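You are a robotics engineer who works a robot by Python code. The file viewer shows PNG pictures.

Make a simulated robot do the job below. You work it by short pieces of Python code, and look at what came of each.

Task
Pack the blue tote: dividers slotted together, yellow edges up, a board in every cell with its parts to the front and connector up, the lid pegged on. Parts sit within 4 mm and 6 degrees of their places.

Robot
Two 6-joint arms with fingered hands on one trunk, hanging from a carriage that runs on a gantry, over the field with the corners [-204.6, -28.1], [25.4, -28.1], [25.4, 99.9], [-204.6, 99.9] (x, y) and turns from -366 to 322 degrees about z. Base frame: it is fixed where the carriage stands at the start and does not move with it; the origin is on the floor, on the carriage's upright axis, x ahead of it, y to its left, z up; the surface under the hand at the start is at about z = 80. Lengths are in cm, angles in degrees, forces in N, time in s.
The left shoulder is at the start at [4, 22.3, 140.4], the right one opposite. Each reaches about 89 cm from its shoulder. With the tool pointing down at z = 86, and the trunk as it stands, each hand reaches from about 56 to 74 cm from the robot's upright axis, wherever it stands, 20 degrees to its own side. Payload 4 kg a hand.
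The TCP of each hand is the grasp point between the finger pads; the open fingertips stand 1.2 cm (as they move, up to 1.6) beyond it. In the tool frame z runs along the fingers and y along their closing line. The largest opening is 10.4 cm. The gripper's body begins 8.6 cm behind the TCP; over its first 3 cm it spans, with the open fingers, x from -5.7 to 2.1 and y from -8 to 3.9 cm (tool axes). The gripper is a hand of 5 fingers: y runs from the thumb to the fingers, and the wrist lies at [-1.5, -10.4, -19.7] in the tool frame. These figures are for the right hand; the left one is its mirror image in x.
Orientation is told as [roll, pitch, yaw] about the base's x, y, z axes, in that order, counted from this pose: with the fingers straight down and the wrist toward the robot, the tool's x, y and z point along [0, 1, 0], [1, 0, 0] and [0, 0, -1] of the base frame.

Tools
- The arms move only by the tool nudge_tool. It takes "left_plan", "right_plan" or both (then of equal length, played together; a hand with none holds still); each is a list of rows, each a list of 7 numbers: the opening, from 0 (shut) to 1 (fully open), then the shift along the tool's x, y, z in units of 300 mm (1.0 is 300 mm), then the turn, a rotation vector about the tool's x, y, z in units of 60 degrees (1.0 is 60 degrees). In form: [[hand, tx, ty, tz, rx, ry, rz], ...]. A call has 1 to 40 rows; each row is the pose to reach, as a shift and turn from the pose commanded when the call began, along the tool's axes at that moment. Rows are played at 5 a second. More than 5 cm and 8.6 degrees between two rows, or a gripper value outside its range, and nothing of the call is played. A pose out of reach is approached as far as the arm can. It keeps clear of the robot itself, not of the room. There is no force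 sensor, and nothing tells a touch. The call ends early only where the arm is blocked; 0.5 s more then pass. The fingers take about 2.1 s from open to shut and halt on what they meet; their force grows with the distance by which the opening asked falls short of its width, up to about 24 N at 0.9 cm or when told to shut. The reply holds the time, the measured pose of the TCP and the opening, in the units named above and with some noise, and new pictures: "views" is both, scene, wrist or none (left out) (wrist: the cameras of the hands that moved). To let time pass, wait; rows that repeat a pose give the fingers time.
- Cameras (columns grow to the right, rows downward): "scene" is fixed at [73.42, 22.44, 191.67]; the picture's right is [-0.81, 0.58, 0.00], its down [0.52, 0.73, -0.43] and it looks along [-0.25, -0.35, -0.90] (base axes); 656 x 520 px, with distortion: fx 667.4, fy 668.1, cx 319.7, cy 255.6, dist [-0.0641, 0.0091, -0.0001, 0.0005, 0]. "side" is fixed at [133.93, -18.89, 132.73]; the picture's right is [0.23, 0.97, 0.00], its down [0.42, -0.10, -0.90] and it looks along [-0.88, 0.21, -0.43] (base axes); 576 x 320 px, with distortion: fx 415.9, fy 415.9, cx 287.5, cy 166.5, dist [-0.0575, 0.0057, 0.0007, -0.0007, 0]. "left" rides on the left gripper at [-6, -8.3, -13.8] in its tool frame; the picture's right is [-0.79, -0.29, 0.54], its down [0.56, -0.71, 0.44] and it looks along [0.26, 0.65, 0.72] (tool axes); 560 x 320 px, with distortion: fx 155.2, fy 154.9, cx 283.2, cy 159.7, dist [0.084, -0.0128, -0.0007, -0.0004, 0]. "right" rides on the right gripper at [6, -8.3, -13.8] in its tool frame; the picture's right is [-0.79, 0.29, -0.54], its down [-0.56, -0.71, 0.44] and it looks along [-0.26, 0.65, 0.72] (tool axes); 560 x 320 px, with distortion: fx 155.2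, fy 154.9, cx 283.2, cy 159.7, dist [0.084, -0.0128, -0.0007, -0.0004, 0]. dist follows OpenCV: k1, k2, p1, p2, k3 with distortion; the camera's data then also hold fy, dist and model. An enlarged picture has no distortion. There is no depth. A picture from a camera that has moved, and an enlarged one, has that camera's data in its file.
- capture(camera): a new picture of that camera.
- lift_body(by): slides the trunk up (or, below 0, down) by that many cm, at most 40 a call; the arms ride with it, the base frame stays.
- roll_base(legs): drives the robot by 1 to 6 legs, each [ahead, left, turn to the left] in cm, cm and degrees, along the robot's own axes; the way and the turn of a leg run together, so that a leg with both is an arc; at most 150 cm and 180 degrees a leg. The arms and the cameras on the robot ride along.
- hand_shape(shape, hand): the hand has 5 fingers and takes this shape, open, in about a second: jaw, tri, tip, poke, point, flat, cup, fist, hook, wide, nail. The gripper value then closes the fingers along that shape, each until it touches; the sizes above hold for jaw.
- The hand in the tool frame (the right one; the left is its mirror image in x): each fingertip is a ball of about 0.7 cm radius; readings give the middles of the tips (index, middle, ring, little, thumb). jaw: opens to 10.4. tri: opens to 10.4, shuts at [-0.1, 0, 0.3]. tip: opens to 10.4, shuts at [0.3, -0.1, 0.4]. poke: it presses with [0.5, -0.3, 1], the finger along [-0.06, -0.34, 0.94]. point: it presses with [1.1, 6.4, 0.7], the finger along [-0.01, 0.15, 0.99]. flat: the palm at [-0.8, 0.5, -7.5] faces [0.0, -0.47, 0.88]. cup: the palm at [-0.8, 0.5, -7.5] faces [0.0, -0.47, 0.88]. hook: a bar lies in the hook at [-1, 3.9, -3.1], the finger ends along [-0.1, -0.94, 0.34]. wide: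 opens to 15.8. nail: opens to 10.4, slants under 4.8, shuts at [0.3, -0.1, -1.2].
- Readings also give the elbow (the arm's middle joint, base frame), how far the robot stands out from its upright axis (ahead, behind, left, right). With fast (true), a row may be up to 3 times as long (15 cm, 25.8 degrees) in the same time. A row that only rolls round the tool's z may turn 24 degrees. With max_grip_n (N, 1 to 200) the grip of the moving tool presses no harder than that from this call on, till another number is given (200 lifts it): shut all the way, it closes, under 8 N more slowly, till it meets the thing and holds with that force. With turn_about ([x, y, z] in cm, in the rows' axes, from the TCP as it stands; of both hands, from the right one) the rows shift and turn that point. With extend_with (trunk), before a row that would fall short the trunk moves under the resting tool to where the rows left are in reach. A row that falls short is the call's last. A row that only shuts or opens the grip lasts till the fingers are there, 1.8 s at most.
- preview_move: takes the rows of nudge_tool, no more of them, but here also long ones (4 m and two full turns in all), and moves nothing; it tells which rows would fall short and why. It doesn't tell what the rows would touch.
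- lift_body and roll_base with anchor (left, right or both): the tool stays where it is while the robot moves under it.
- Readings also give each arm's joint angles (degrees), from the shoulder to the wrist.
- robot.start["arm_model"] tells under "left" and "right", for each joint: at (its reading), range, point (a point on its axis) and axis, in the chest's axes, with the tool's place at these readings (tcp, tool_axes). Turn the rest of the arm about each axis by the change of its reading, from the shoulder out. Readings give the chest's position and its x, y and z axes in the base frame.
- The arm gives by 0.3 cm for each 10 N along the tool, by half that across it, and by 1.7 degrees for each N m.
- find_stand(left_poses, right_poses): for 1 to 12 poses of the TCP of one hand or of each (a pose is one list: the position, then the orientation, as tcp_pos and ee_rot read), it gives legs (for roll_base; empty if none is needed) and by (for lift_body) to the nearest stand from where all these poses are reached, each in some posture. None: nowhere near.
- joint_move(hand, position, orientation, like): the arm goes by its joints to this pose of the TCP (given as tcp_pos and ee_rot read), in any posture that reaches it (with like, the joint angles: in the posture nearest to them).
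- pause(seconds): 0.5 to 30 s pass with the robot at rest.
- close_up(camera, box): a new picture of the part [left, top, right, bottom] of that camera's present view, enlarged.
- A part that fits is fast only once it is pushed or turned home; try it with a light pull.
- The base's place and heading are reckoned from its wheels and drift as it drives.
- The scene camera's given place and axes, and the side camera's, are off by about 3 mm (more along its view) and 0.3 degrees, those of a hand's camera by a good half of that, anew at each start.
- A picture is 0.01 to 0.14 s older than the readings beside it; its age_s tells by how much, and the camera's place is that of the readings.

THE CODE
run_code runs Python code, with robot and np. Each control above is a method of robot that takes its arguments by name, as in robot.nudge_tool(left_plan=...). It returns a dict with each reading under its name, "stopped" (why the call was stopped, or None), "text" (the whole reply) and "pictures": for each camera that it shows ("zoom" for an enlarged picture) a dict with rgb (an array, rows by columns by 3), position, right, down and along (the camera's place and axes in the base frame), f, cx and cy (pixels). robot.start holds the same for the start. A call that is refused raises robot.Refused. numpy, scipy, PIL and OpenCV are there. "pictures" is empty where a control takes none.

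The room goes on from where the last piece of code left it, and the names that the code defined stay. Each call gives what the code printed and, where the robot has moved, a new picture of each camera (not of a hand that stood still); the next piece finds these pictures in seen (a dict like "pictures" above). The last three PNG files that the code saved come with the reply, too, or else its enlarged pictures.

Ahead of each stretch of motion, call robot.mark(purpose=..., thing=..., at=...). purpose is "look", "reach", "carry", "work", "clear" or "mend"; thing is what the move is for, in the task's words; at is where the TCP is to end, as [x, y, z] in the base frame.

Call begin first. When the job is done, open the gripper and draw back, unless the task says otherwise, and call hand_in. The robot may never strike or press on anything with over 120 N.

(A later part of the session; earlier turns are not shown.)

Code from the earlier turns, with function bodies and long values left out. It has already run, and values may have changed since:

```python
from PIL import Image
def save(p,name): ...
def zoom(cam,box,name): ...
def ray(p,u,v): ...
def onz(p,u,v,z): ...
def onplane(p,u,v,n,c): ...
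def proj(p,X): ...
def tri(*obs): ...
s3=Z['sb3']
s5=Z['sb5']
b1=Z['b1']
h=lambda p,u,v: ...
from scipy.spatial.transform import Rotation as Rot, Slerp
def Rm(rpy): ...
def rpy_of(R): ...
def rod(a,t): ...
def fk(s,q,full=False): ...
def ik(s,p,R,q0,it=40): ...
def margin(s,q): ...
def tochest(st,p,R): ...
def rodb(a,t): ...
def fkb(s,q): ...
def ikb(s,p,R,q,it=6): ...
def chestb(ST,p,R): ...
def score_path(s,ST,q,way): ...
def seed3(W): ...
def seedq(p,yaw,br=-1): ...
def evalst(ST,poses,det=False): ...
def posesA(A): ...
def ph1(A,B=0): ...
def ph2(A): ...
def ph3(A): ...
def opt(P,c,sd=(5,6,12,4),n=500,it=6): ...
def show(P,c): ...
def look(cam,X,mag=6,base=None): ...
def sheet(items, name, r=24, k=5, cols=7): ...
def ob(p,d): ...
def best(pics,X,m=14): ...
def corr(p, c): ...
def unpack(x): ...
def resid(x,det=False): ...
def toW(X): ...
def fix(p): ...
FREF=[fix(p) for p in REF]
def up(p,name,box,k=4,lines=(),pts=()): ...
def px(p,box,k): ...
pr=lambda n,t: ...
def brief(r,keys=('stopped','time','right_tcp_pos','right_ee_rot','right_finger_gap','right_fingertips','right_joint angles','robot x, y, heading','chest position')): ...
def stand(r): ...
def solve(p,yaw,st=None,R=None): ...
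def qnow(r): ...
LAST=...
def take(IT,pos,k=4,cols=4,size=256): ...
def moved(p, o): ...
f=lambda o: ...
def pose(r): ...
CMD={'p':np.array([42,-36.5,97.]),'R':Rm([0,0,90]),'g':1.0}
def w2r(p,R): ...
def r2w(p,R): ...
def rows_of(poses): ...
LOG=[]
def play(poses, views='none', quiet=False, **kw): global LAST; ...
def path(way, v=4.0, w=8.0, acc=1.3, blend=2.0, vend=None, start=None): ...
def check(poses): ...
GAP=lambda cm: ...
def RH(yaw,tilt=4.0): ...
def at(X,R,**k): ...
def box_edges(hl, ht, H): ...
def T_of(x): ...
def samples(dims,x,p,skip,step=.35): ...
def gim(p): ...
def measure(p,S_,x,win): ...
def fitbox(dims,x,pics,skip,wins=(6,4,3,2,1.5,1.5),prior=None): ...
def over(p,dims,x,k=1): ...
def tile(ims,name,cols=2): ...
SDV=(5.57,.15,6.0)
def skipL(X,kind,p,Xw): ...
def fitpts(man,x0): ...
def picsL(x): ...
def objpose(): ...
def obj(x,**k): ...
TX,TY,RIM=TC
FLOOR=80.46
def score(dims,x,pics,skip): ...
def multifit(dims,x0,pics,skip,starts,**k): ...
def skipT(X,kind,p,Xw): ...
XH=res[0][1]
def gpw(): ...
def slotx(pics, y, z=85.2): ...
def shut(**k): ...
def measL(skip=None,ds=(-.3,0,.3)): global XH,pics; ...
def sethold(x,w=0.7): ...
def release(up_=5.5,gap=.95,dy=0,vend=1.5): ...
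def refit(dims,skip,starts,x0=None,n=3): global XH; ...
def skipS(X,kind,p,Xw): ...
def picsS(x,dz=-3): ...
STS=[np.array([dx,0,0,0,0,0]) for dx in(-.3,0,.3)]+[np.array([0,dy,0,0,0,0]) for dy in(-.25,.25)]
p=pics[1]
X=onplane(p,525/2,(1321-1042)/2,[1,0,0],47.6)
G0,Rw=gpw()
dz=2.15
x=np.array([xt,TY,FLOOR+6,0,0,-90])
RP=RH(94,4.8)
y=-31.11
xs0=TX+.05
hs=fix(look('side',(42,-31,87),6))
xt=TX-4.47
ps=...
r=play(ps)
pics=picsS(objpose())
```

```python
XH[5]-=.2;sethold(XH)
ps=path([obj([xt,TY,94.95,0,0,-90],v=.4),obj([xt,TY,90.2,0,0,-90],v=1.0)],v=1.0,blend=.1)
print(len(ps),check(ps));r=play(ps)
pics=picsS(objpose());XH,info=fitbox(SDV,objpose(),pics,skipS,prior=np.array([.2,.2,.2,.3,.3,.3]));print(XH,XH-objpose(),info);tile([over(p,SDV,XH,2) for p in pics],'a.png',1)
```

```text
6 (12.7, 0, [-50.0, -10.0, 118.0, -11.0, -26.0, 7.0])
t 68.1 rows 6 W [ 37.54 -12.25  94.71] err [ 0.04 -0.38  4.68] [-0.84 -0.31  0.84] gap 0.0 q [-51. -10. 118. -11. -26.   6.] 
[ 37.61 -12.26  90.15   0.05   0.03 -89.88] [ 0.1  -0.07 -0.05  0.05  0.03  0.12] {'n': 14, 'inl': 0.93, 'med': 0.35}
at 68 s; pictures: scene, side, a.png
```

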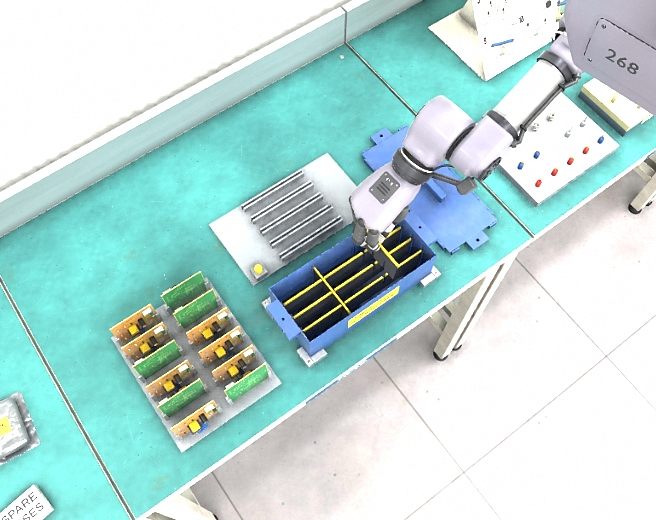

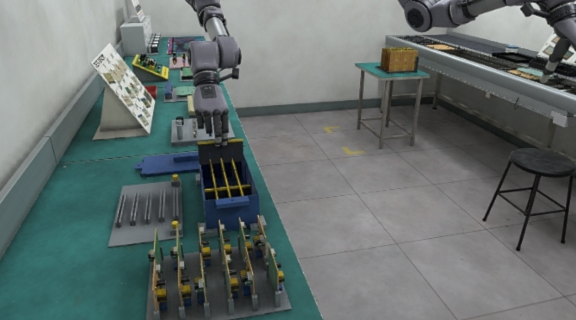

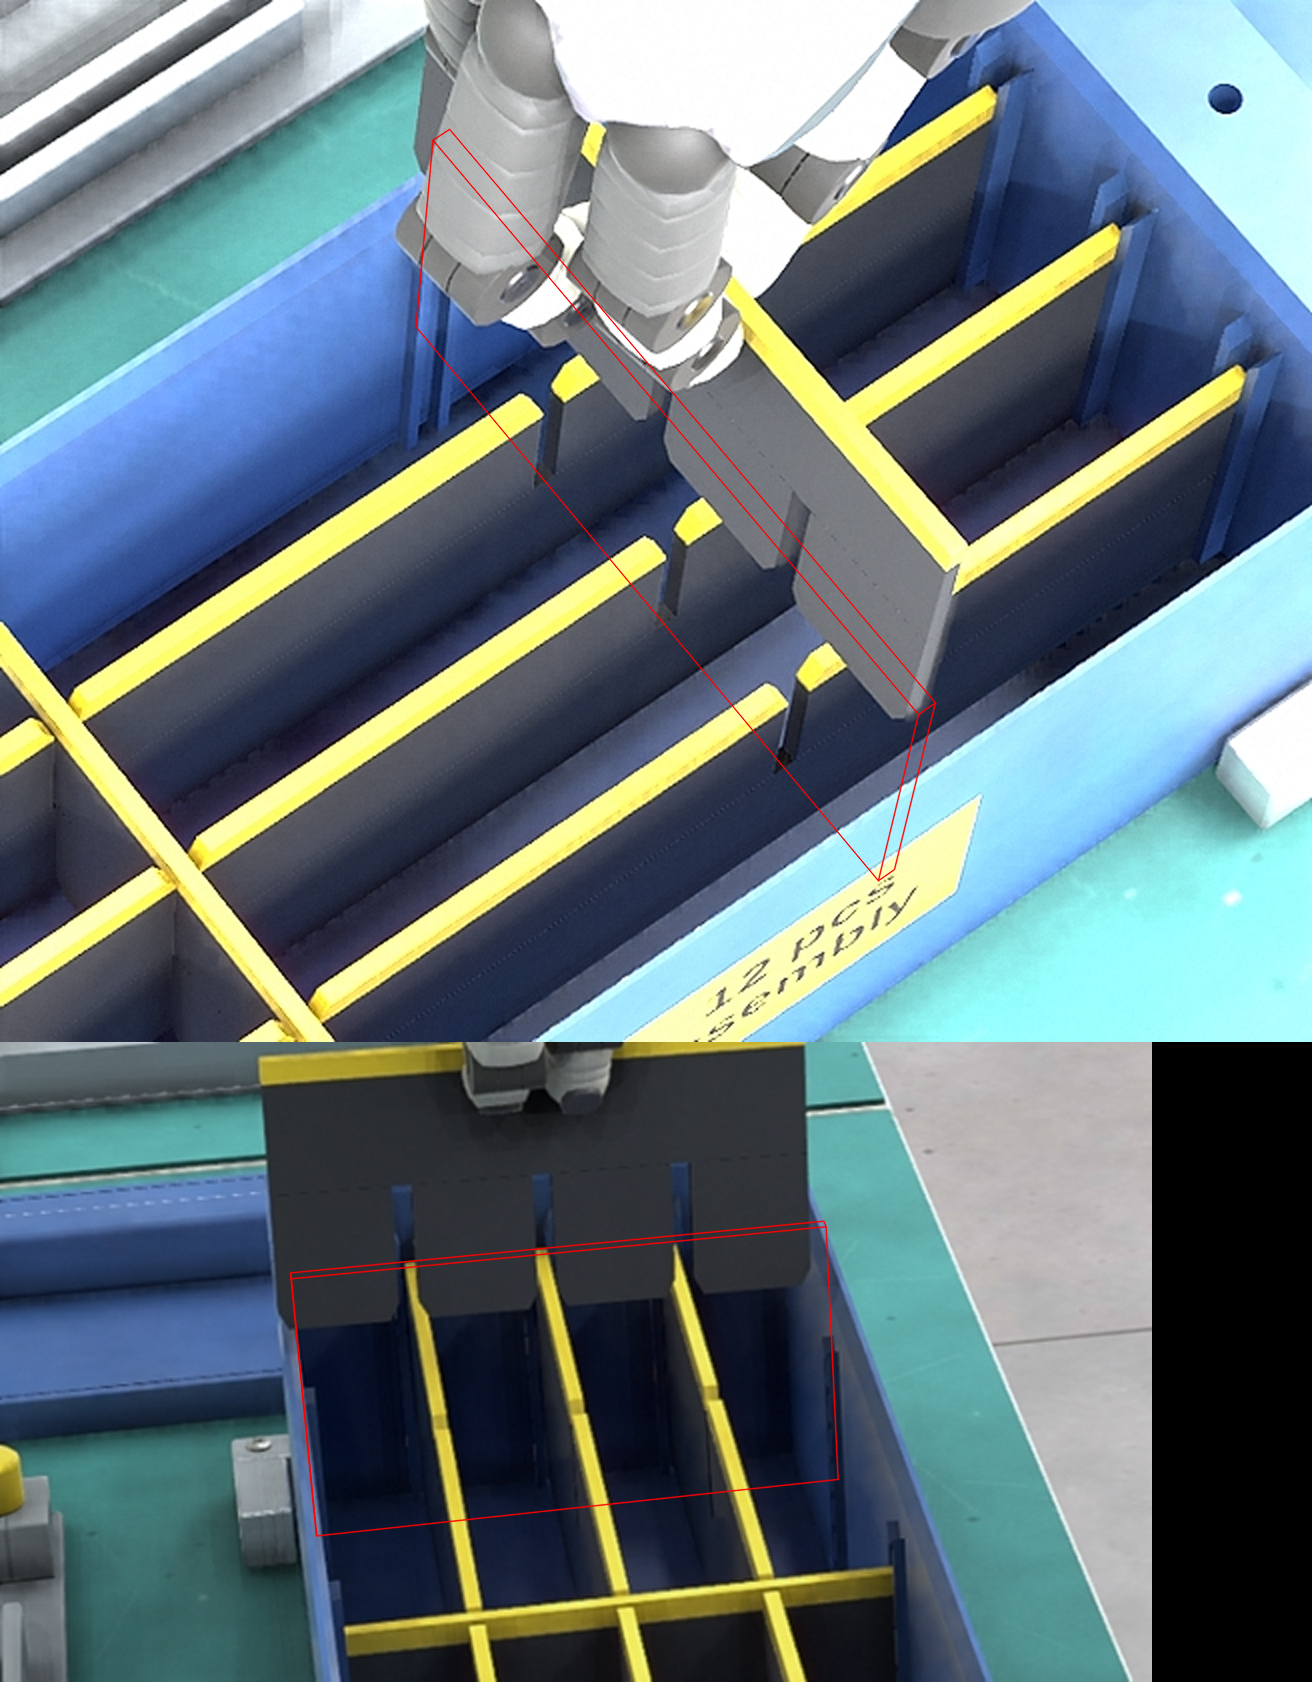

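```python
print(LAST['text']);print([k for k in LAST])
```

```text
time: 68.1
left_tcp_pos: [63.53, 61.83, 111.38]
left_ee_rot: [-0.1, 0.1, 11.9]
left_finger_gap: 10.39
left_shape: jaw
left_fingertips: [[-1.04, 5.82, 0.32], [1.0, 5.86, 0.4], [3.17, 5.89, 0.01], [5.5, 5.56, -1.89], [-0.02, -5.9, 0.2]]
left_joint angles: [22.6, 23.3, 0.0, 87.0, 23.6, -72.9, -1.2]
left_elbow: [25.09, 47.07, 123.3]
right_tcp_pos: [37.67, -12.39, 94.59]
right_ee_rot: [0.1, -5.0, 3.8]
right_finger_gap: 0.0
right_shape: tri
right_fingertips: [[0.6, 0.64, 0.44], [-1.03, 0.62, 0.32], [-2.64, -0.48, -6.59], [-4.29, -0.78, -7.13], [-0.07, -0.55, 0.19]]
right_joint angles: [-50.9, -10.2, 0.0, 118.4, -11.3, -25.5, 6.2]
right_elbow: [-2.62, -11.61, 127.6]
right hand out of reach, approached as far as the arm can: row 1 (row 1: the arm would meet the robot's body; short by 0.3 cm and 1.0 degrees)
right joints allow a turn about the tool's z of: [0.0, -140.0]
trunk travel left (down, up): [-68.6, 11.4]
robot x, y, heading: [13.86, 8.15, 12.0]
stands out: [66.9, 27.3, 48.8, 31.2]
chest position: [14.29, 8.15, 151.24]
chest axes: [[0.9788, 0.205, 0.0], [-0.205, 0.9788, 0.0001], [0.0, -0.0001, 1.0]]
['stopped', 'text', 'time', 'left_tcp_pos', 'left_ee_rot', 'left_finger_gap', 'left_shape', 'left_fingertips', 'left_joint angles', 'left_elbow', 'right_tcp_pos', 'right_ee_rot', 'right_finger_gap', 'right_shape', 'right_fingertips', 'right_joint angles', 'right_elbow', 'right hand out of reach, approached as far as the arm can', "right joints allow a turn about the tool's z of", 'trunk travel left (down, up)', 'robot x, y, heading', 'stands out', 'chest position', 'chest axes', 'pictures']
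at 68 s; pictures: none, as the robot has not moved
```

```python
p,R=pose(LAST);CMD.update(p=p.copy(),R=R.copy(),g=0.0)
def pv(poses,full=False):
    r=robot.preview_move(right_plan=rows_of(poses));return r if full else r['text']
pics=picsS(np.array([37.42,-12.56,94.92]));XH,info=fitbox(SDV,[37.45,-12.53,94.92,-.65,-.83,-89],pics,skipS);print(XH,info);sethold(XH)
def wp(d): return (*w2r(d['p'],d['R']),d.get('g',0.0))
for z in (94.9,94,92,90,87.7):
    for dy in(0,-.3,-1): print(z,dy,pv([wp(obj([xt,TY+dy,z,0,0,-90]))])[:300])
```

```text
[ 37.58 -12.48  94.91  -0.99  -0.85 -88.87] {'n': 132, 'inl': 0.96, 'med': 0.21}
94.9 0 right hand would fall short: row 1 (row 1: the arm would meet the robot's body; short by 0.3 cm and 2.0 degrees; the last pose is in reach with the trunk moved by 5.0 cm; with extend_with the robot looks for a place from which the rows are in reach)
right fingertips at the last pose, as now bent (ba
94.9 -0.3 every row is in reach
right fingertips at the last pose, as now bent (base frame): [[38.1, -11.6, 94.3], [38.2, -13.2, 94.3], [36.7, -15.1, 101.1], [36.4, -16.8, 101.5], [36.9, -12.3, 94.4]]
94.9 -1 every row is in reach
right fingertips at the last pose, as now bent (base frame): [[38.1, -12.3, 94.3], [38.2, -13.9, 94.3], [36.7, -15.8, 101.1], [36.4, -17.5, 101.5], [36.9, -13.0, 94.4]]
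94 0 right hand would fall short: row 1 (row 1: the arm would meet the robot's body; short by 0.9 cm and 2.0 degrees; the last pose is in reach with the trunk moved by 5.0 cm; with extend_with the robot looks for a place from which the rows are in reach)
right fingertips at the last pose, as now bent (ba
94 -0.3 every row is in reach
right fingertips at the last pose, as now bent (base frame): [[38.1, -11.6, 93.4], [38.2, -13.2, 93.4], [36.7, -15.1, 100.2], [36.4, -16.8, 100.6], [36.9, -12.3, 93.5]]
94 -1 every row is in reach
right fingertips at the last pose, as now bent (base frame): [[38.1, -12.3, 93.4], [38.2, -13.9, 93.4], [36.7, -15.8, 100.2], [36.4, -17.5, 100.6], [36.9, -13.0, 93.4]]
92 0 every row is in reach
right fingertips at the last pose, as now bent (base frame): [[38.1, -11.3, 91.4], [38.2, -12.9, 91.4], [36.7, -14.8, 98.2], [36.4, -16.5, 98.6], [36.9, -12.0, 91.5]]
92 -0.3 every row is in reach
right fingertips at the last pose, as now bent (base frame): [[38.1, -11.6, 91.4], [38.2, -13.2, 91.4], [36.7, -15.1, 98.2], [36.4, -16.8, 98.6], [36.9, -12.3, 91.5]]
92 -1 every row is in reach
right fingertips at the last pose, as now bent (base frame): [[38.1, -12.3, 91.4], [38.2, -13.9, 91.4], [36.7, -15.8, 98.2], [36.4, -17.5, 98.6], [36.9, -13.0, 91.5]]
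90 0 every row is in reach
right fingertips at the last pose, as now bent (base frame): [[38.1, -11.3, 89.4], [38.1, -12.9, 89.4], [36.6, -14.8, 96.2], [36.4, -16.5, 96.6], [36.9, -12.0, 89.5]]
90 -0.3 every row is in reach
right fingertips at the last pose, as now bent (base frame): [[38.1, -11.6, 89.4], [38.1, -13.2, 89.4], [36.6, -15.1, 96.2], [36.4, -16.8, 96.6], [36.9, -12.3, 89.4]]
90 -1 every row is in reach
right fingertips at the last pose, as now bent (base frame): [[38.1, -12.3, 89.4], [38.1, -13.9, 89.4], [36.6, -15.8, 96.2], [36.4, -17.5, 96.6], [36.9, -13.0, 89.5]]
87.7 0 every row is in reach
right fingertips at the last pose, as now bent (base frame): [[38.1, -11.3, 87.1], [38.1, -12.9, 87.1], [36.6, -14.8, 93.9], [36.4, -16.5, 94.3], [36.9, -12.0, 87.2]]
87.7 -0.3 every row is in reach
right fingertips at the last pose, as now bent (base frame): [[38.1, -11.6, 87.1], [38.1, -13.2, 87.1], [36.6, -15.1, 93.9], [36.4, -16.8, 94.3], [36.9, -12.3, 87.2]]
87.7 -1 every row is in reach
right fingertips at the last pose, as now bent (base frame): [[38.1, -12.3, 87.1], [38.1, -13.9, 87.1], [36.6, -15.8, 93.9], [36.4, -17.5, 94.3], [36.9, -13.0, 87.2]]
at 68 s; pictures: scene, side, 194_zoom.png, 195_zoom.png
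```

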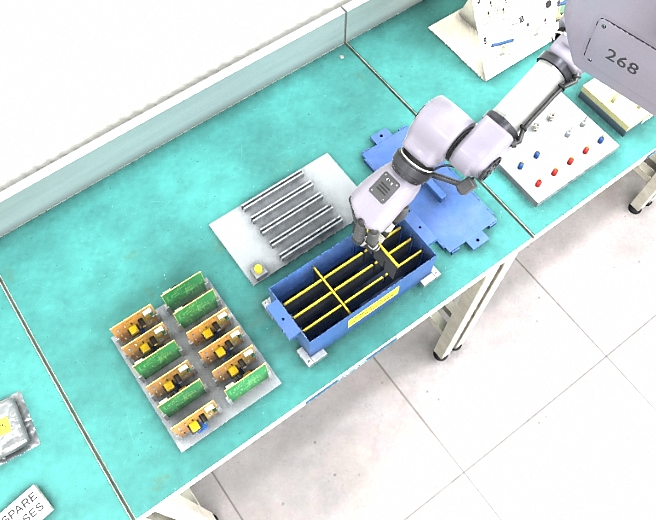

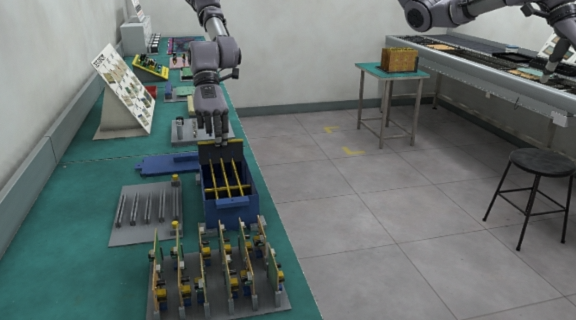

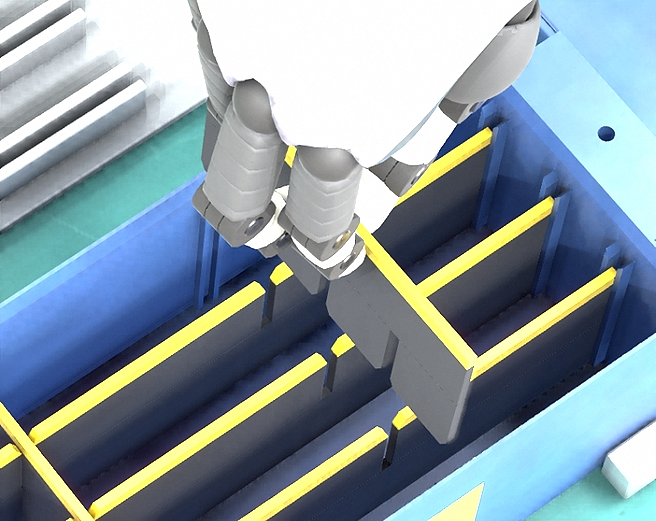

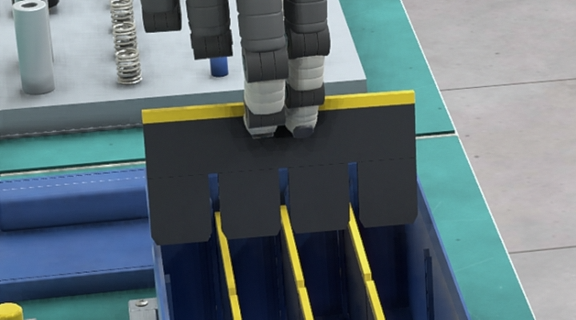

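```python
def play(poses,views='none',quiet=False,preview=True,**kw):
    global LAST
    for i in range(0,len(poses),40):
        ch=poses[i:i+40]
        if preview and len(ch)>1:
            t=pv(ch)
            if 'every row is in reach' not in t: raise RuntimeError(t)
        r=robot.nudge_tool(right_plan=rows_of(ch),views=views,**kw);LAST=r
        CMD.update(p=ch[-1][0].copy(),R=ch[-1][1].copy(),g=ch[-1][2])
        p,R=pose(r);dp=p-CMD['p'];dr=Rot.from_matrix(R@CMD['R'].T).as_rotvec(degrees=True);LOG.append((r['time'],dp,dr))
        short=[k for k in r if 'out of reach' in k or 'blocked' in k]
        if not quiet: print('t',r['time'],'rows',len(ch),'W',r2w(p,R)[0],'err',dp,dr,'gap',r['right_finger_gap'],'q',qnow(r).round())
        if r['stopped'] or short or np.linalg.norm(dp)>1:
            print(r['text']);raise RuntimeError('stopped or short')
    return r
def leanS(z,th,**k):
    R=rod([1,0,0],np.radians(th))@rod([0,0,1],-np.pi/2)
    return obj([xt,TY-.02-6*np.sin(np.radians(th)),z,*Rot.from_matrix(R).as_rotvec(degrees=True)],**k)
ps=path([leanS(94.95,1.8,v=.5),leanS(93.7,1.2),leanS(92.2,0),leanS(90.2,0)],v=1.0,w=3,blend=.1)
print(len(ps),check(ps));r=play(ps)
pics=picsS(objpose());XH,info=fitbox(SDV,objpose(),pics,skipS,prior=np.array([.2,.2,.2,.3,.3,.3]));print(XH,XH-objpose(),info);tile([over(p,SDV,XH,2) for p in pics],'a.png',1)
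```

```text
7 (14.0, 0, [-51.0, -9.0, 119.0, -10.0, -26.0, 7.0])
t 69.9 rows 7 W [ 37.42 -11.91  90.1 ] err [-0.06  0.06  0.1 ] [0.02 0.25 0.23] gap 0.0 q [-47.  -8. 107. -16. -18.  15.]
[ 37.48 -12.26  90.36   0.07   0.04 -90.06] [-0.03 -0.05  0.16  0.07  0.04 -0.06] {'n': 56, 'inl': 0.88, 'med': 0.13}
at 70 s; pictures: scene, right, side, a.png
```

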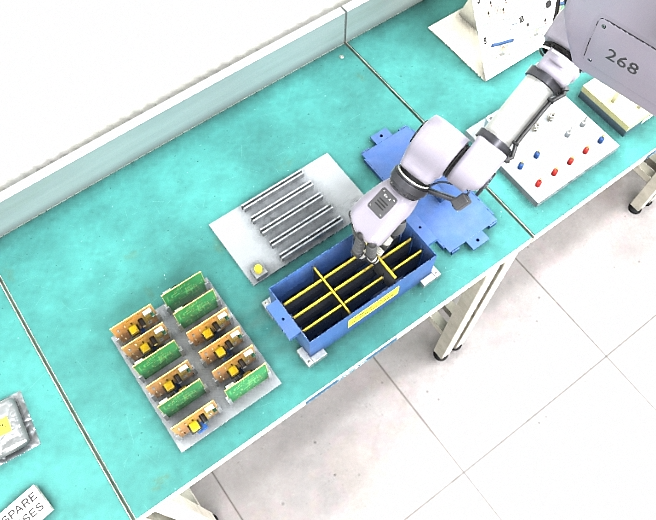

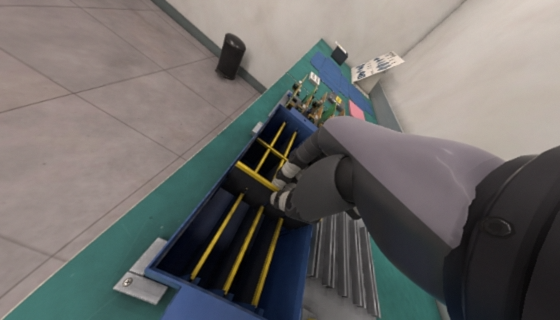

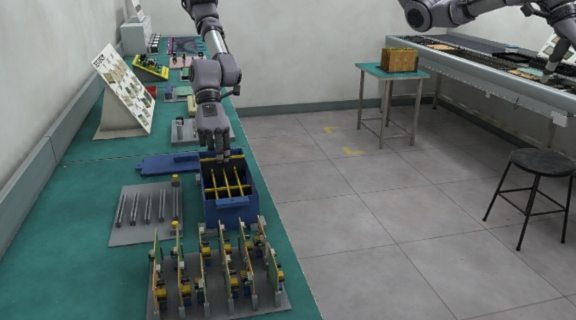

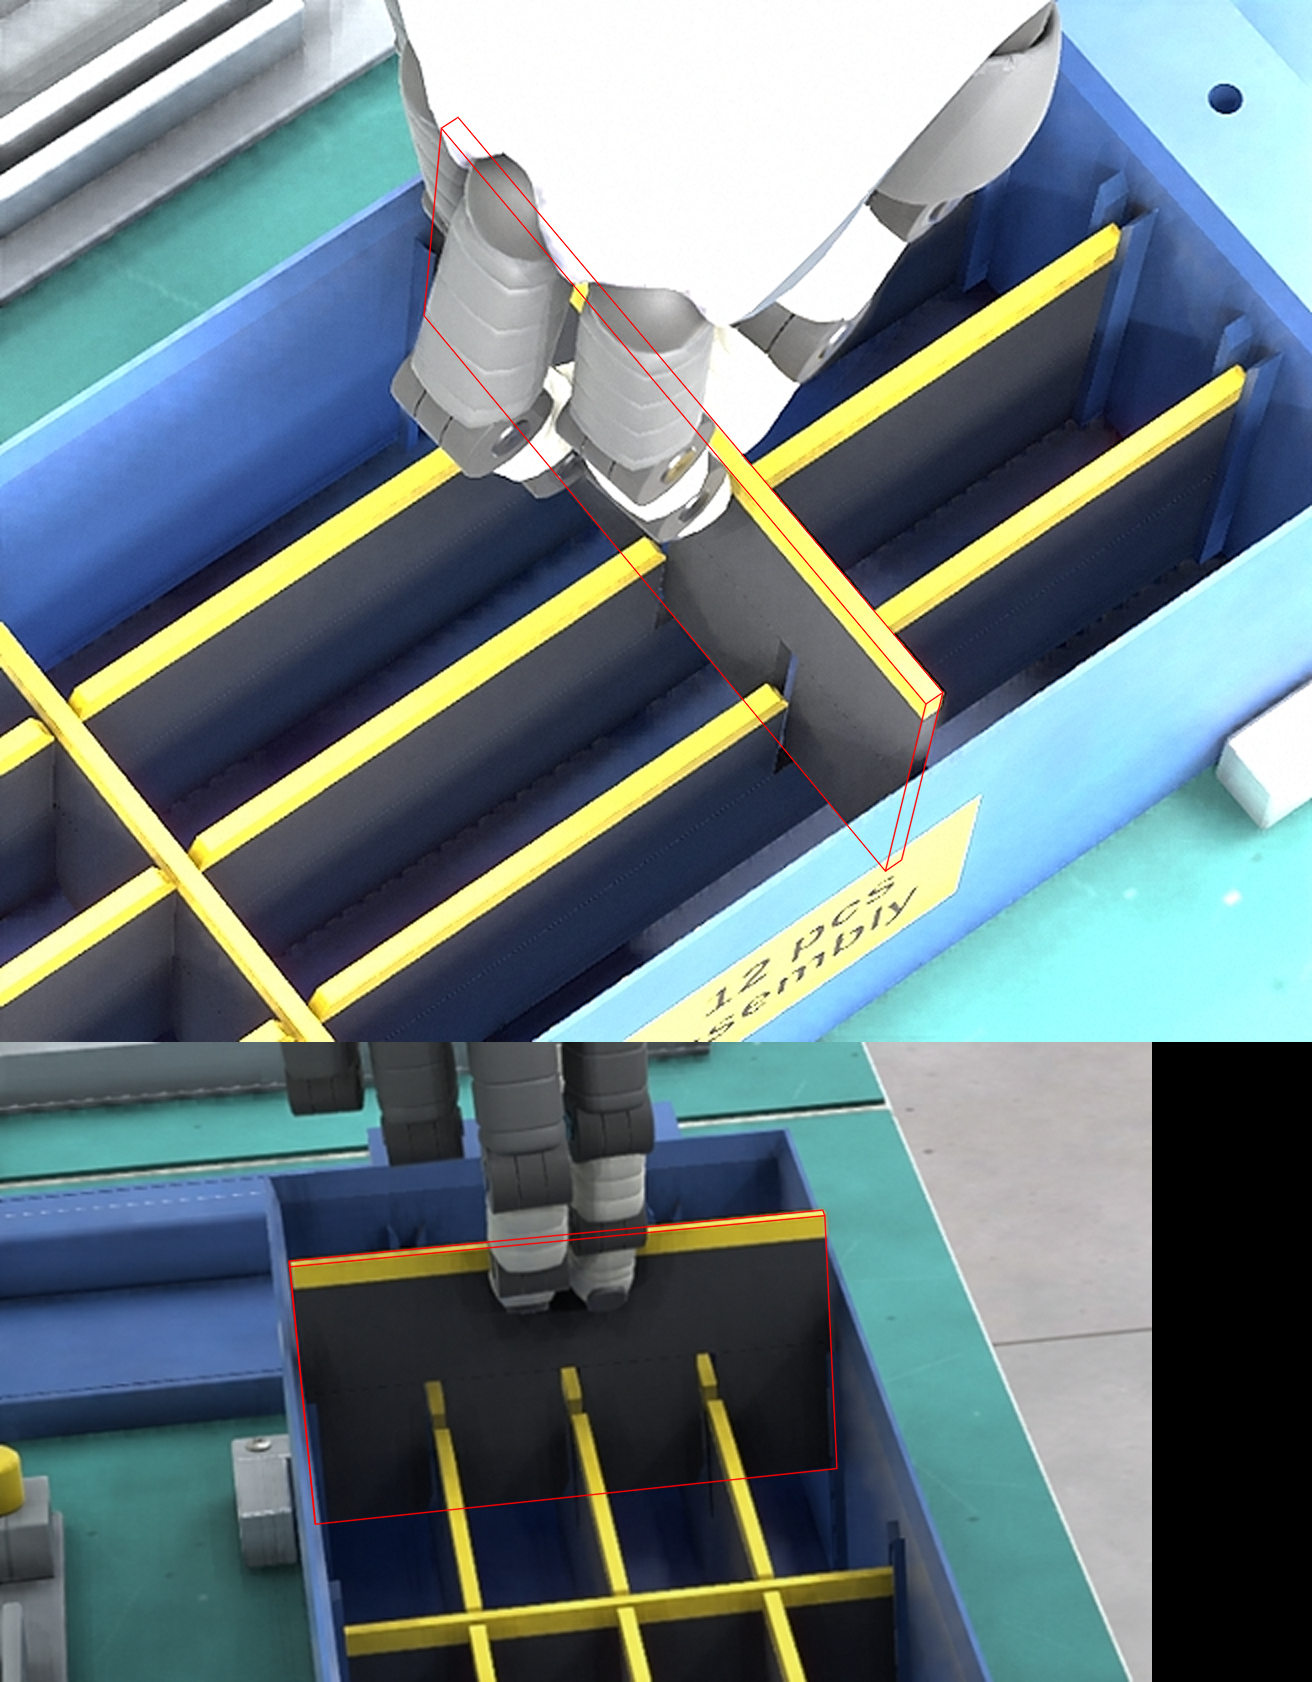

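```python
G0,Rw=gpw()
ps=path([at(G0+[0.02,0,-2.45],Rw,v=.6)],v=.6)
r=play(ps)
robot.mark(purpose='clear',thing='short divider',at=[37.5,-12.5,91.5])
G0,Rw=gpw()
ps=[(CMD['p'],CMD['R'],GAP(1.0))]+path([at(G0+[0,0,2],Rw,v=1.5),at(G0+[0.3,-.6,4.2],Rw)],v=3,start=dict(CMD,g=GAP(1.0)),vend=1.5)
r=play(ps)
x=np.array([xt,TY,FLOOR+6,0,0,-90]);pics=picsS(x,0);tile([over(p,SDV,x,2) for p in pics],'a.png',1)
```

```text
t 71.2 rows 5 W [ 37.52 -11.73  87.72] err [0.02 0.24 0.17] [0.02 0.15 0.23] gap 0.0 q [-45.  -7. 100. -23. -14.  23.]
t 73.5 rows 4 W [ 37.61 -12.25  91.81] err [-0.19  0.32  0.06] [0.02 0.25 0.23] gap 1.06 q [-48.  -8. 112. -14. -21.  12.]
at 73 s; pictures: scene, right, side, a.png
```

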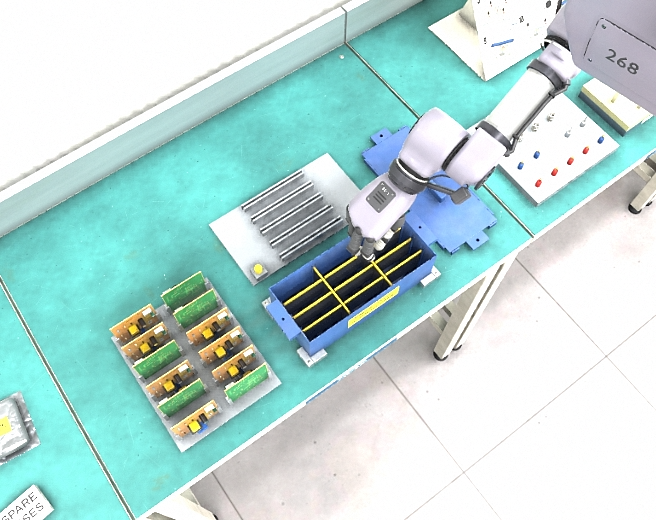

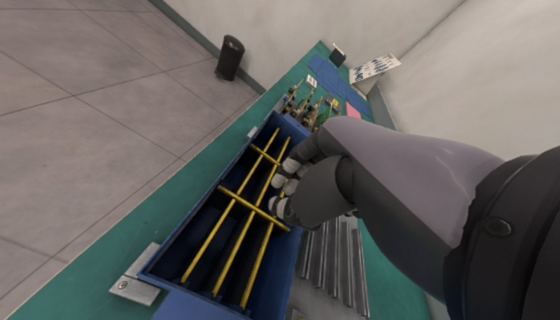

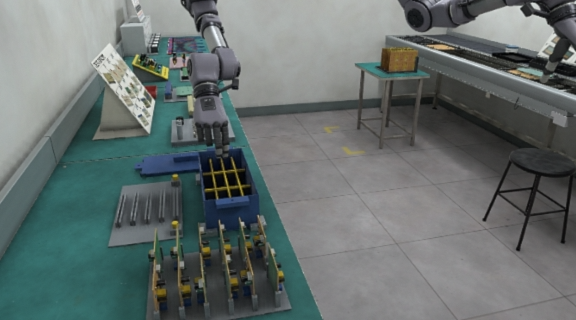

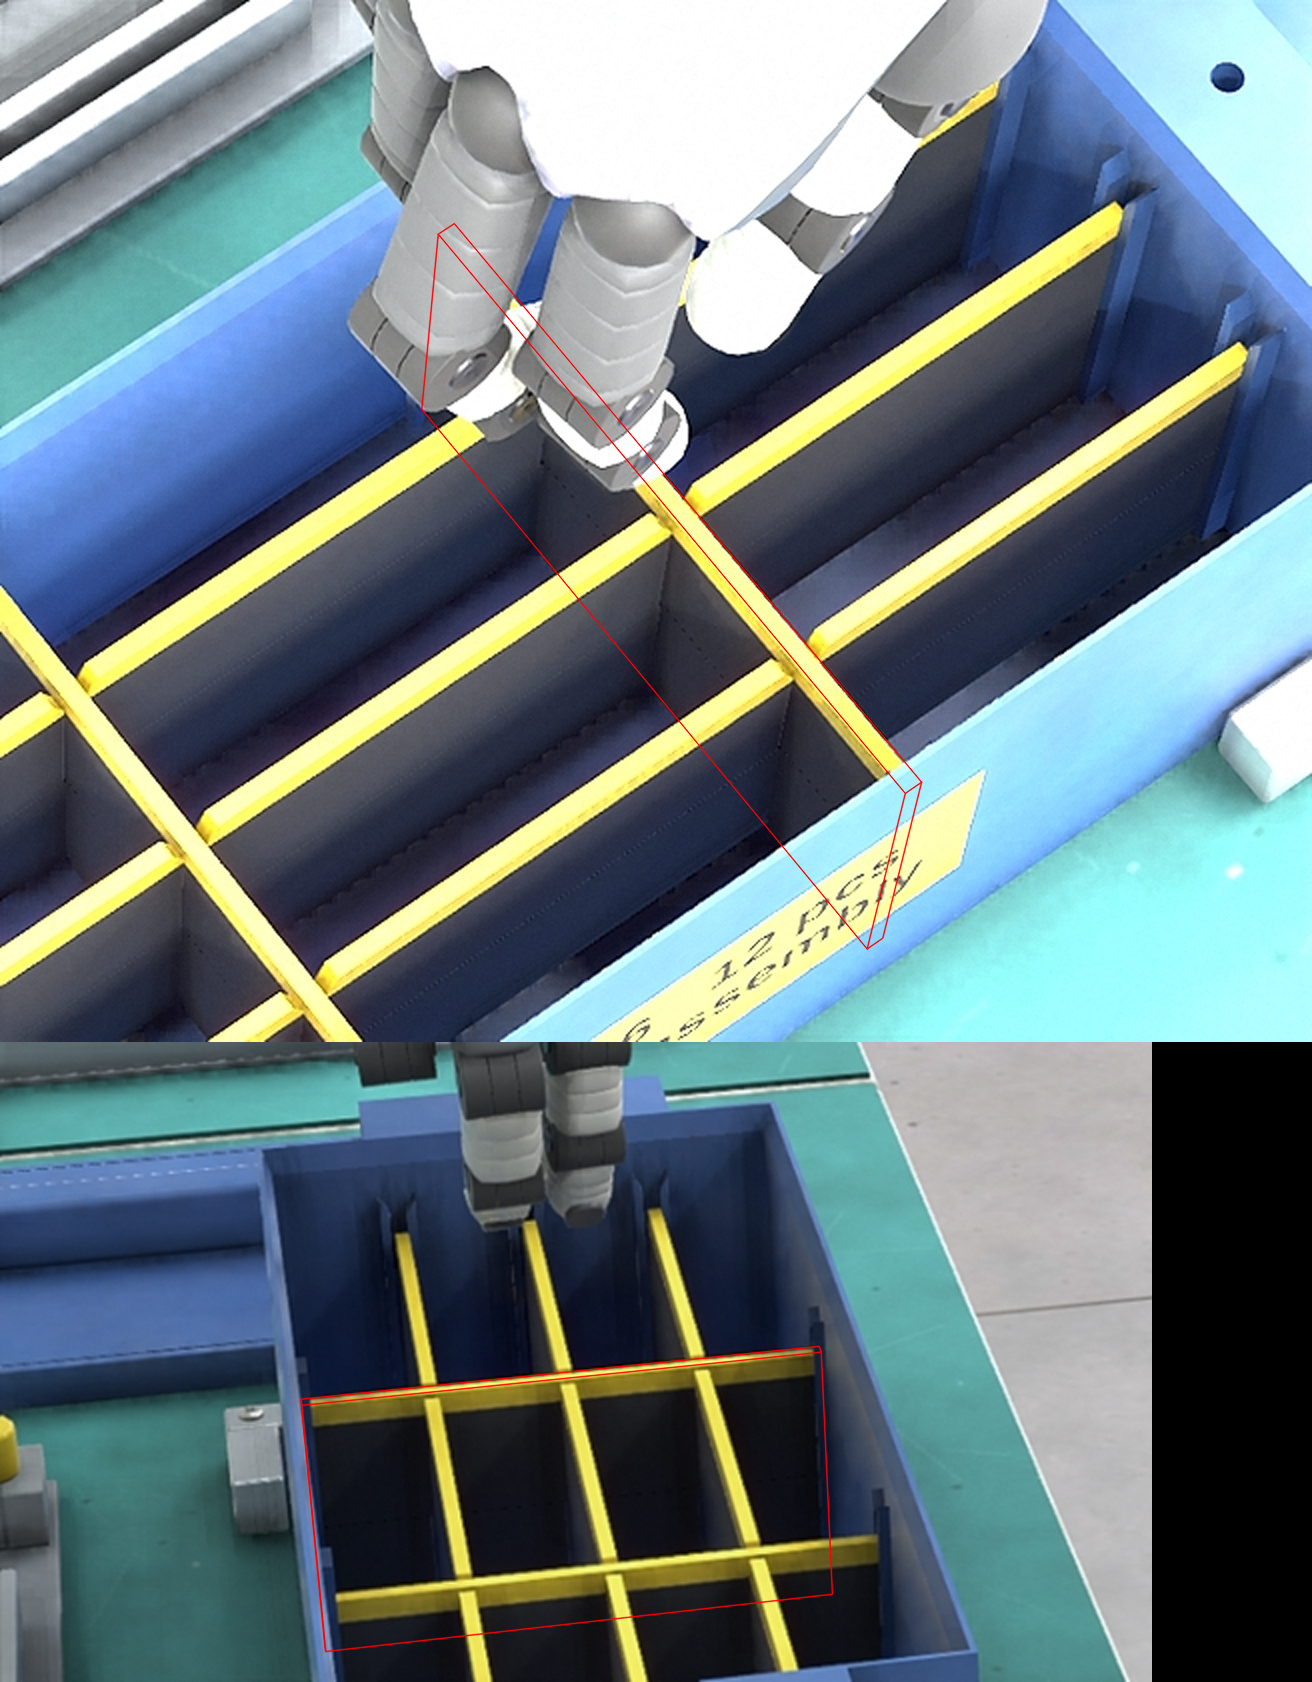

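```python
CMD['p']=CMD['p']+[-.08,.16,.12];CMD['R']=Rot.from_rotvec(np.radians([0,.2,.2])).as_matrix()@CMD['R']
BD=(3.91,.08,7.72)
BO={'n0':(76.85,-27.54,0),'n1':(76.85,-23.55,0),'n2':(76.85,-19.77,1),'n3':(76.85,-15.57,0),'n4':(76.85,-11.78,1),'n5':(76.85,-7.6,0),'f0':(66.89,-27.73,1),'f1':(66.89,-23.74,1),'f2':(66.89,-19.57,0),'f3':(66.89,-15.58,0),'f4':(66.89,-11.58,0),'f5':(66.89,-7.8,1)}
def skipR(X,kind,p,Xw): return kind=='bot' or (kind=='end' and X[2]<-3.8)
BX={}
for k,(x_,y_,fl) in BO.items():
    ps_=[best(FREF[:15],(x_,y_,87))[1],best(FREF[15:],(x_,y_,87))[1]]
    x,info=fitbox(BD,[x_,y_,88.27,0,0,0],ps_,skipR,wins=(2.5,2,1.5,1.5),prior=np.array([.2,.2,.1,1,1,1]));BX[k]=x;print(k,x,info)
B1=fix(dict(b1,cam='scene'));S3=fix(dict(s3,cam='side'));S5=fix(dict(s5,cam='side'))
o=np.array([76.85,-23.55,88.27])
print('cap end',tri((B1,362,283),h(S3,598,265))[0]-o)
for nm,uv,dy in [('conn top front L',(364,227),.83),('conn top front R',(409,198),.83),('trafo yellow top front L',(294,330),1.55),('trafo yellow top front R',(331,307),1.55),('core top front L',(292,352),1.68),('core top front R',(347,317),1.68)]:
    print(nm,onplane(B1,*uv,[0,1,0],o[1]+dy)-o)
for nm,uv,dx in [('core front',(616,432),1.7),('yellow front',(606,388),1.3),('foot front low',(618,562),.9),('foot front top',(616,522),.9),('conn front',(535,125),-2.0)]:
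    print(nm,onplane(*h(S3,*uv),[1,0,0],o[0]+dx)-o)
ims=[over(best(FREF[15:],(*BO[k][:2],87))[1],BD,BX[k],1) for k in('n1','n4','f1','f4')];tile(ims,'a.png')
```

```text
n0 [ 76.85 -27.54  88.24  -0.54  -0.     0.  ] {'n': 66, 'inl': 0.95, 'med': 0.07}
n1 [ 76.85 -23.56  88.24  -0.68  -0.06  -0.02] {'n': 70, 'inl': 0.94, 'med': 0.09}
n2 [ 76.84 -19.76  88.25  -0.51  -0.2    0.09] {'n': 72, 'inl': 0.96, 'med': 0.15}
n3 [ 76.85 -15.58  88.26  -0.89  -0.2    0.01] {'n': 69, 'inl': 1.0, 'med': 0.11}
n4 [ 76.86 -11.8   88.26   0.49  -0.01  -0.05] {'n': 70, 'inl': 1.0, 'med': 0.07}
n5 [76.86 -7.61 88.26 -1.   -0.   -0.04] {'n': 74, 'inl': 0.97, 'med': 0.15}
f0 [ 66.89 -27.74  88.26   0.85  -0.02  -0.1 ] {'n': 72, 'inl': 0.96, 'med': 0.12}
f1 [ 66.9  -23.76  88.24   1.01  -0.    -0.03] {'n': 71, 'inl': 0.96, 'med': 0.1}
f2 [ 66.89 -19.57  88.26  -1.    -0.09   0.03] {'n': 72, 'inl': 0.94, 'med': 0.09}
f3 [ 66.9  -15.58  88.27  -0.92   0.02   0.  ] {'n': 68, 'inl': 0.91, 'med': 0.07}
f4 [ 66.9  -11.59  88.27  -1.3    0.05  -0.02] {'n': 70, 'inl': 0.94, 'med': 0.11}
f5 [66.9  -7.8  88.27  0.68 -0.1  -0.02] {'n': 66, 'inl': 0.97, 'med': 0.07}
cap end [-1.    1.51 -2.9 ]
conn top front L [-1.93  0.83 -1.04]
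conn top front R [-3.42  0.83 -1.03]
trafo yellow top front L [ 1.3   1.55 -2.96]
trafo yellow top front R [ 0.09  1.55 -3.01]
core top front L [ 1.71  1.68 -3.96]
core top front R [-0.11  1.68 -3.99]
core front [ 1.7   1.62 -3.89]
yellow front [ 1.3   1.54 -3.36]
foot front low [ 0.9   1.36 -7.18]
foot front top [ 0.9   1.41 -6.37]
conn front [-2.    0.81 -0.83]
at 73 s; pictures: a.png
```

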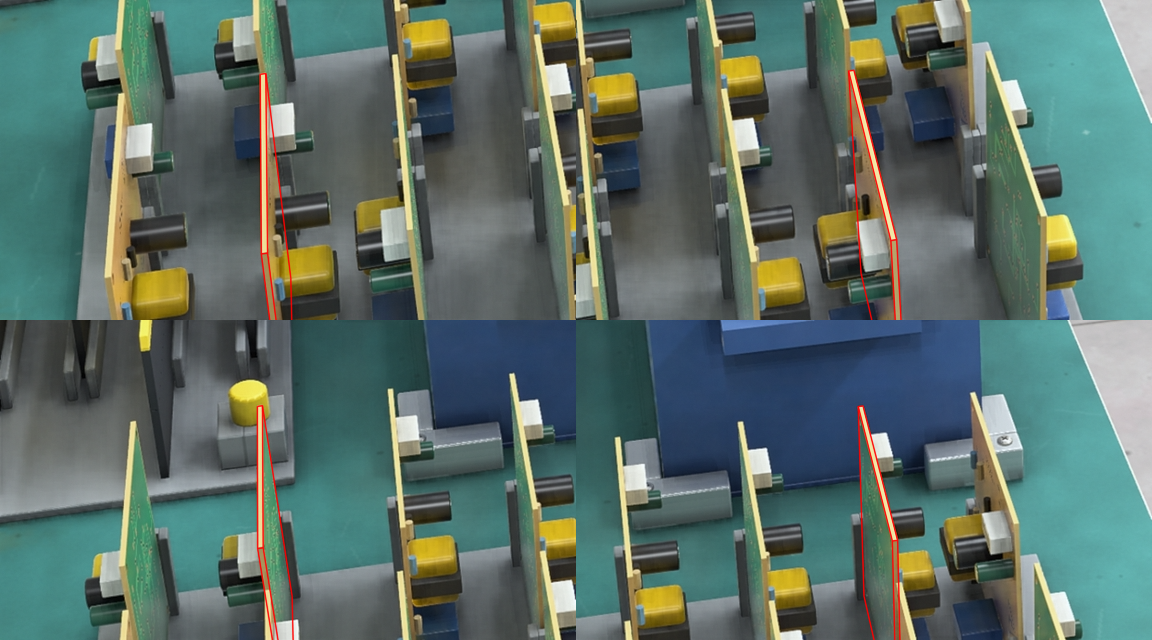

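```python
pa=fix(look('scene',(76.8,-7,82),6));pb=fix(look('side',(76.8,-9,82),6))
def crop(p,X,w,hh,k,**kw):
    u,v=proj(p,np.array(X,float))[0];H,W=p['rgb'].shape[:2];l=int(np.clip(u-w/2,0,W-w));t=int(np.clip(v-hh/2,0,H-hh));return up(p,None,(l,t,l+w,t+hh),k,**kw),px(p,(l,t),k)
ia,fa=crop(pa,(76.8,-7,82),200,160,6);ib,fb=crop(pb,(76.8,-9.5,82),240,150,5)
Image.fromarray(ia).save('a.png');Image.fromarray(np.clip(ib*1.5,0,255).astype(np.uint8)).save('b.png')
```

```text
at 73 s; pictures: a.png, b.png
```

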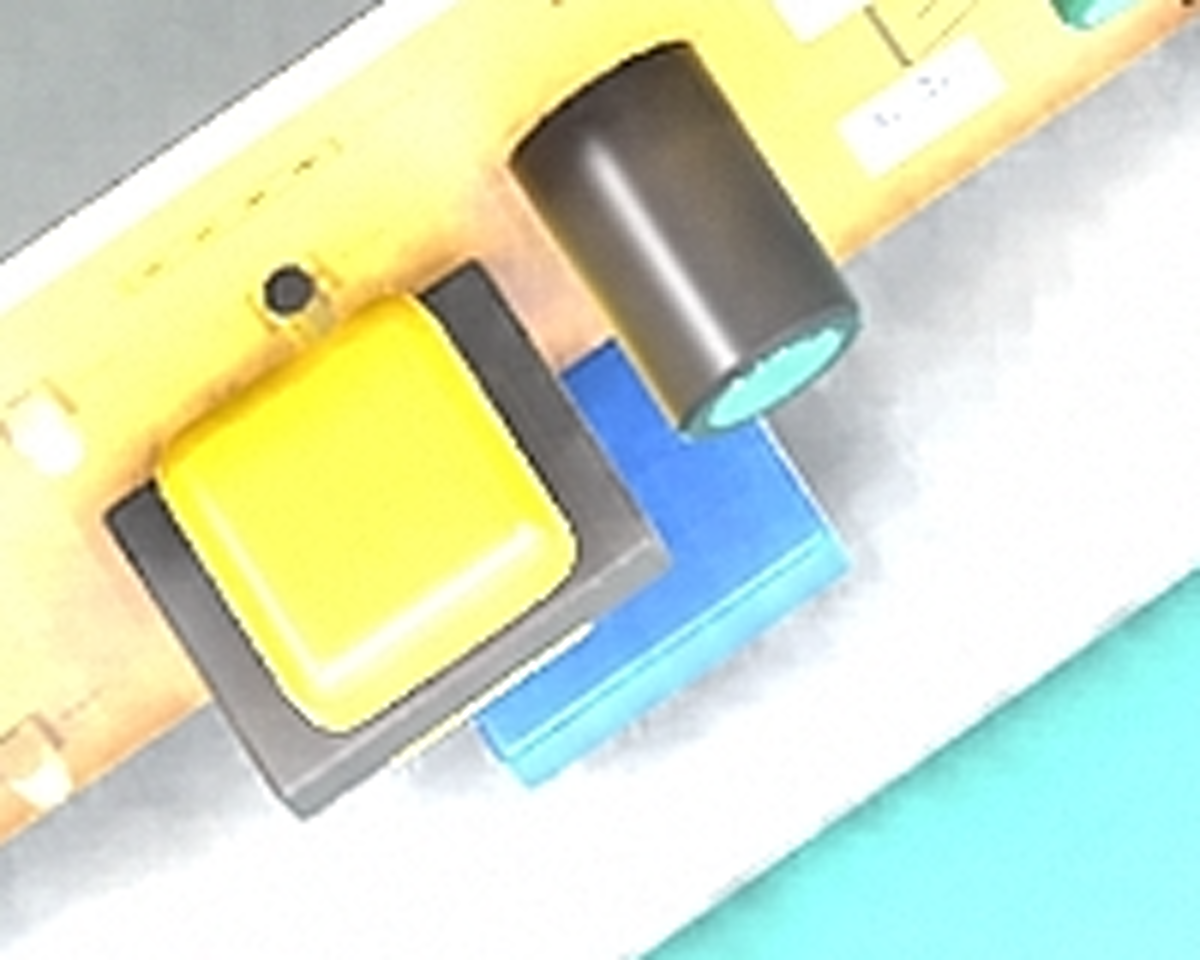

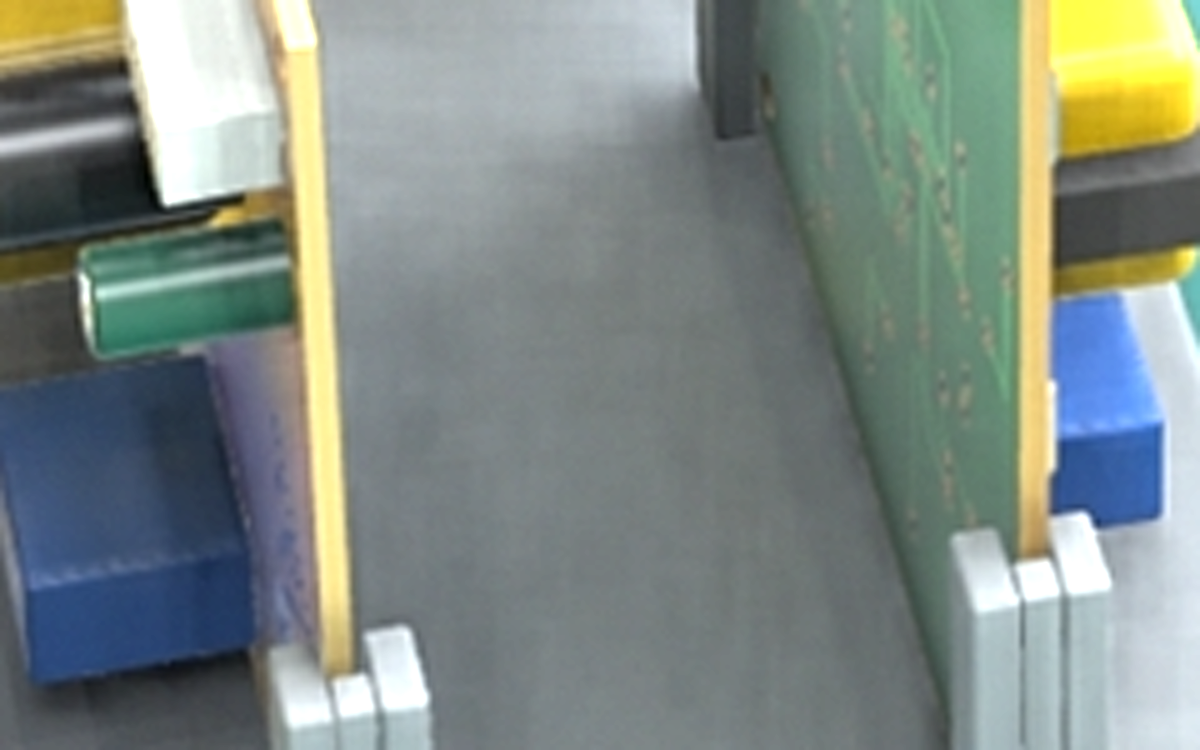

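```python
t,R=T_of(BX['n5']);loc=lambda X:R.T@(X-t)
for nm,ua,ub in [('blue low +x',(529,788),(1164,517)),('blue top +x',(508,756),(1165,422))]:
    X,e=tri(fa(*ua),fb(*ub));print(nm,loc(X),e,X)
n=R[:,1]
for nm,uv,d in [('board bottom',(1000,165),.08),('board bottom',(100,768),.08),('blue low -x',(851,568),1.48),('core top +x',(288,793),1.68),('core low +x',(303,820),1.68),('core top -x',(655,538),1.68),('core base',(106,517),.08),('cap',(773,373),1.55)]:
    print(nm,loc(onplane(*fa(*uv),n,n@t+d)))
for uv in [(765,130),(950,735)]: print('back bottom',loc(onplane(*fb(*uv),n,n@t-.08)))
```

```text
blue low +x [ 0.98  1.49 -7.09] [0.006, 0.006] [77.83 -6.25 81.15]
blue top +x [ 0.95  1.48 -6.36] [0.01, 0.01] [77.81 -6.24 81.88]
board bottom [-2.31  0.08 -8.02]
board bottom [ 2.57  0.08 -7.73]
blue low -x [-0.77  1.48 -7.15]
core top +x [ 1.74  1.68 -3.71]
core low +x [ 1.77  1.68 -4.29]
core top -x [-0.2   1.68 -3.7 ]
core base [ 1.78  0.08 -3.98]
cap [-1.03  1.55 -2.95]
back bottom [-3.57 -0.08 -7.57]
back bottom [ 2.1  -0.08 -7.48]
at 73 s; pictures: none, as the robot has not moved
```

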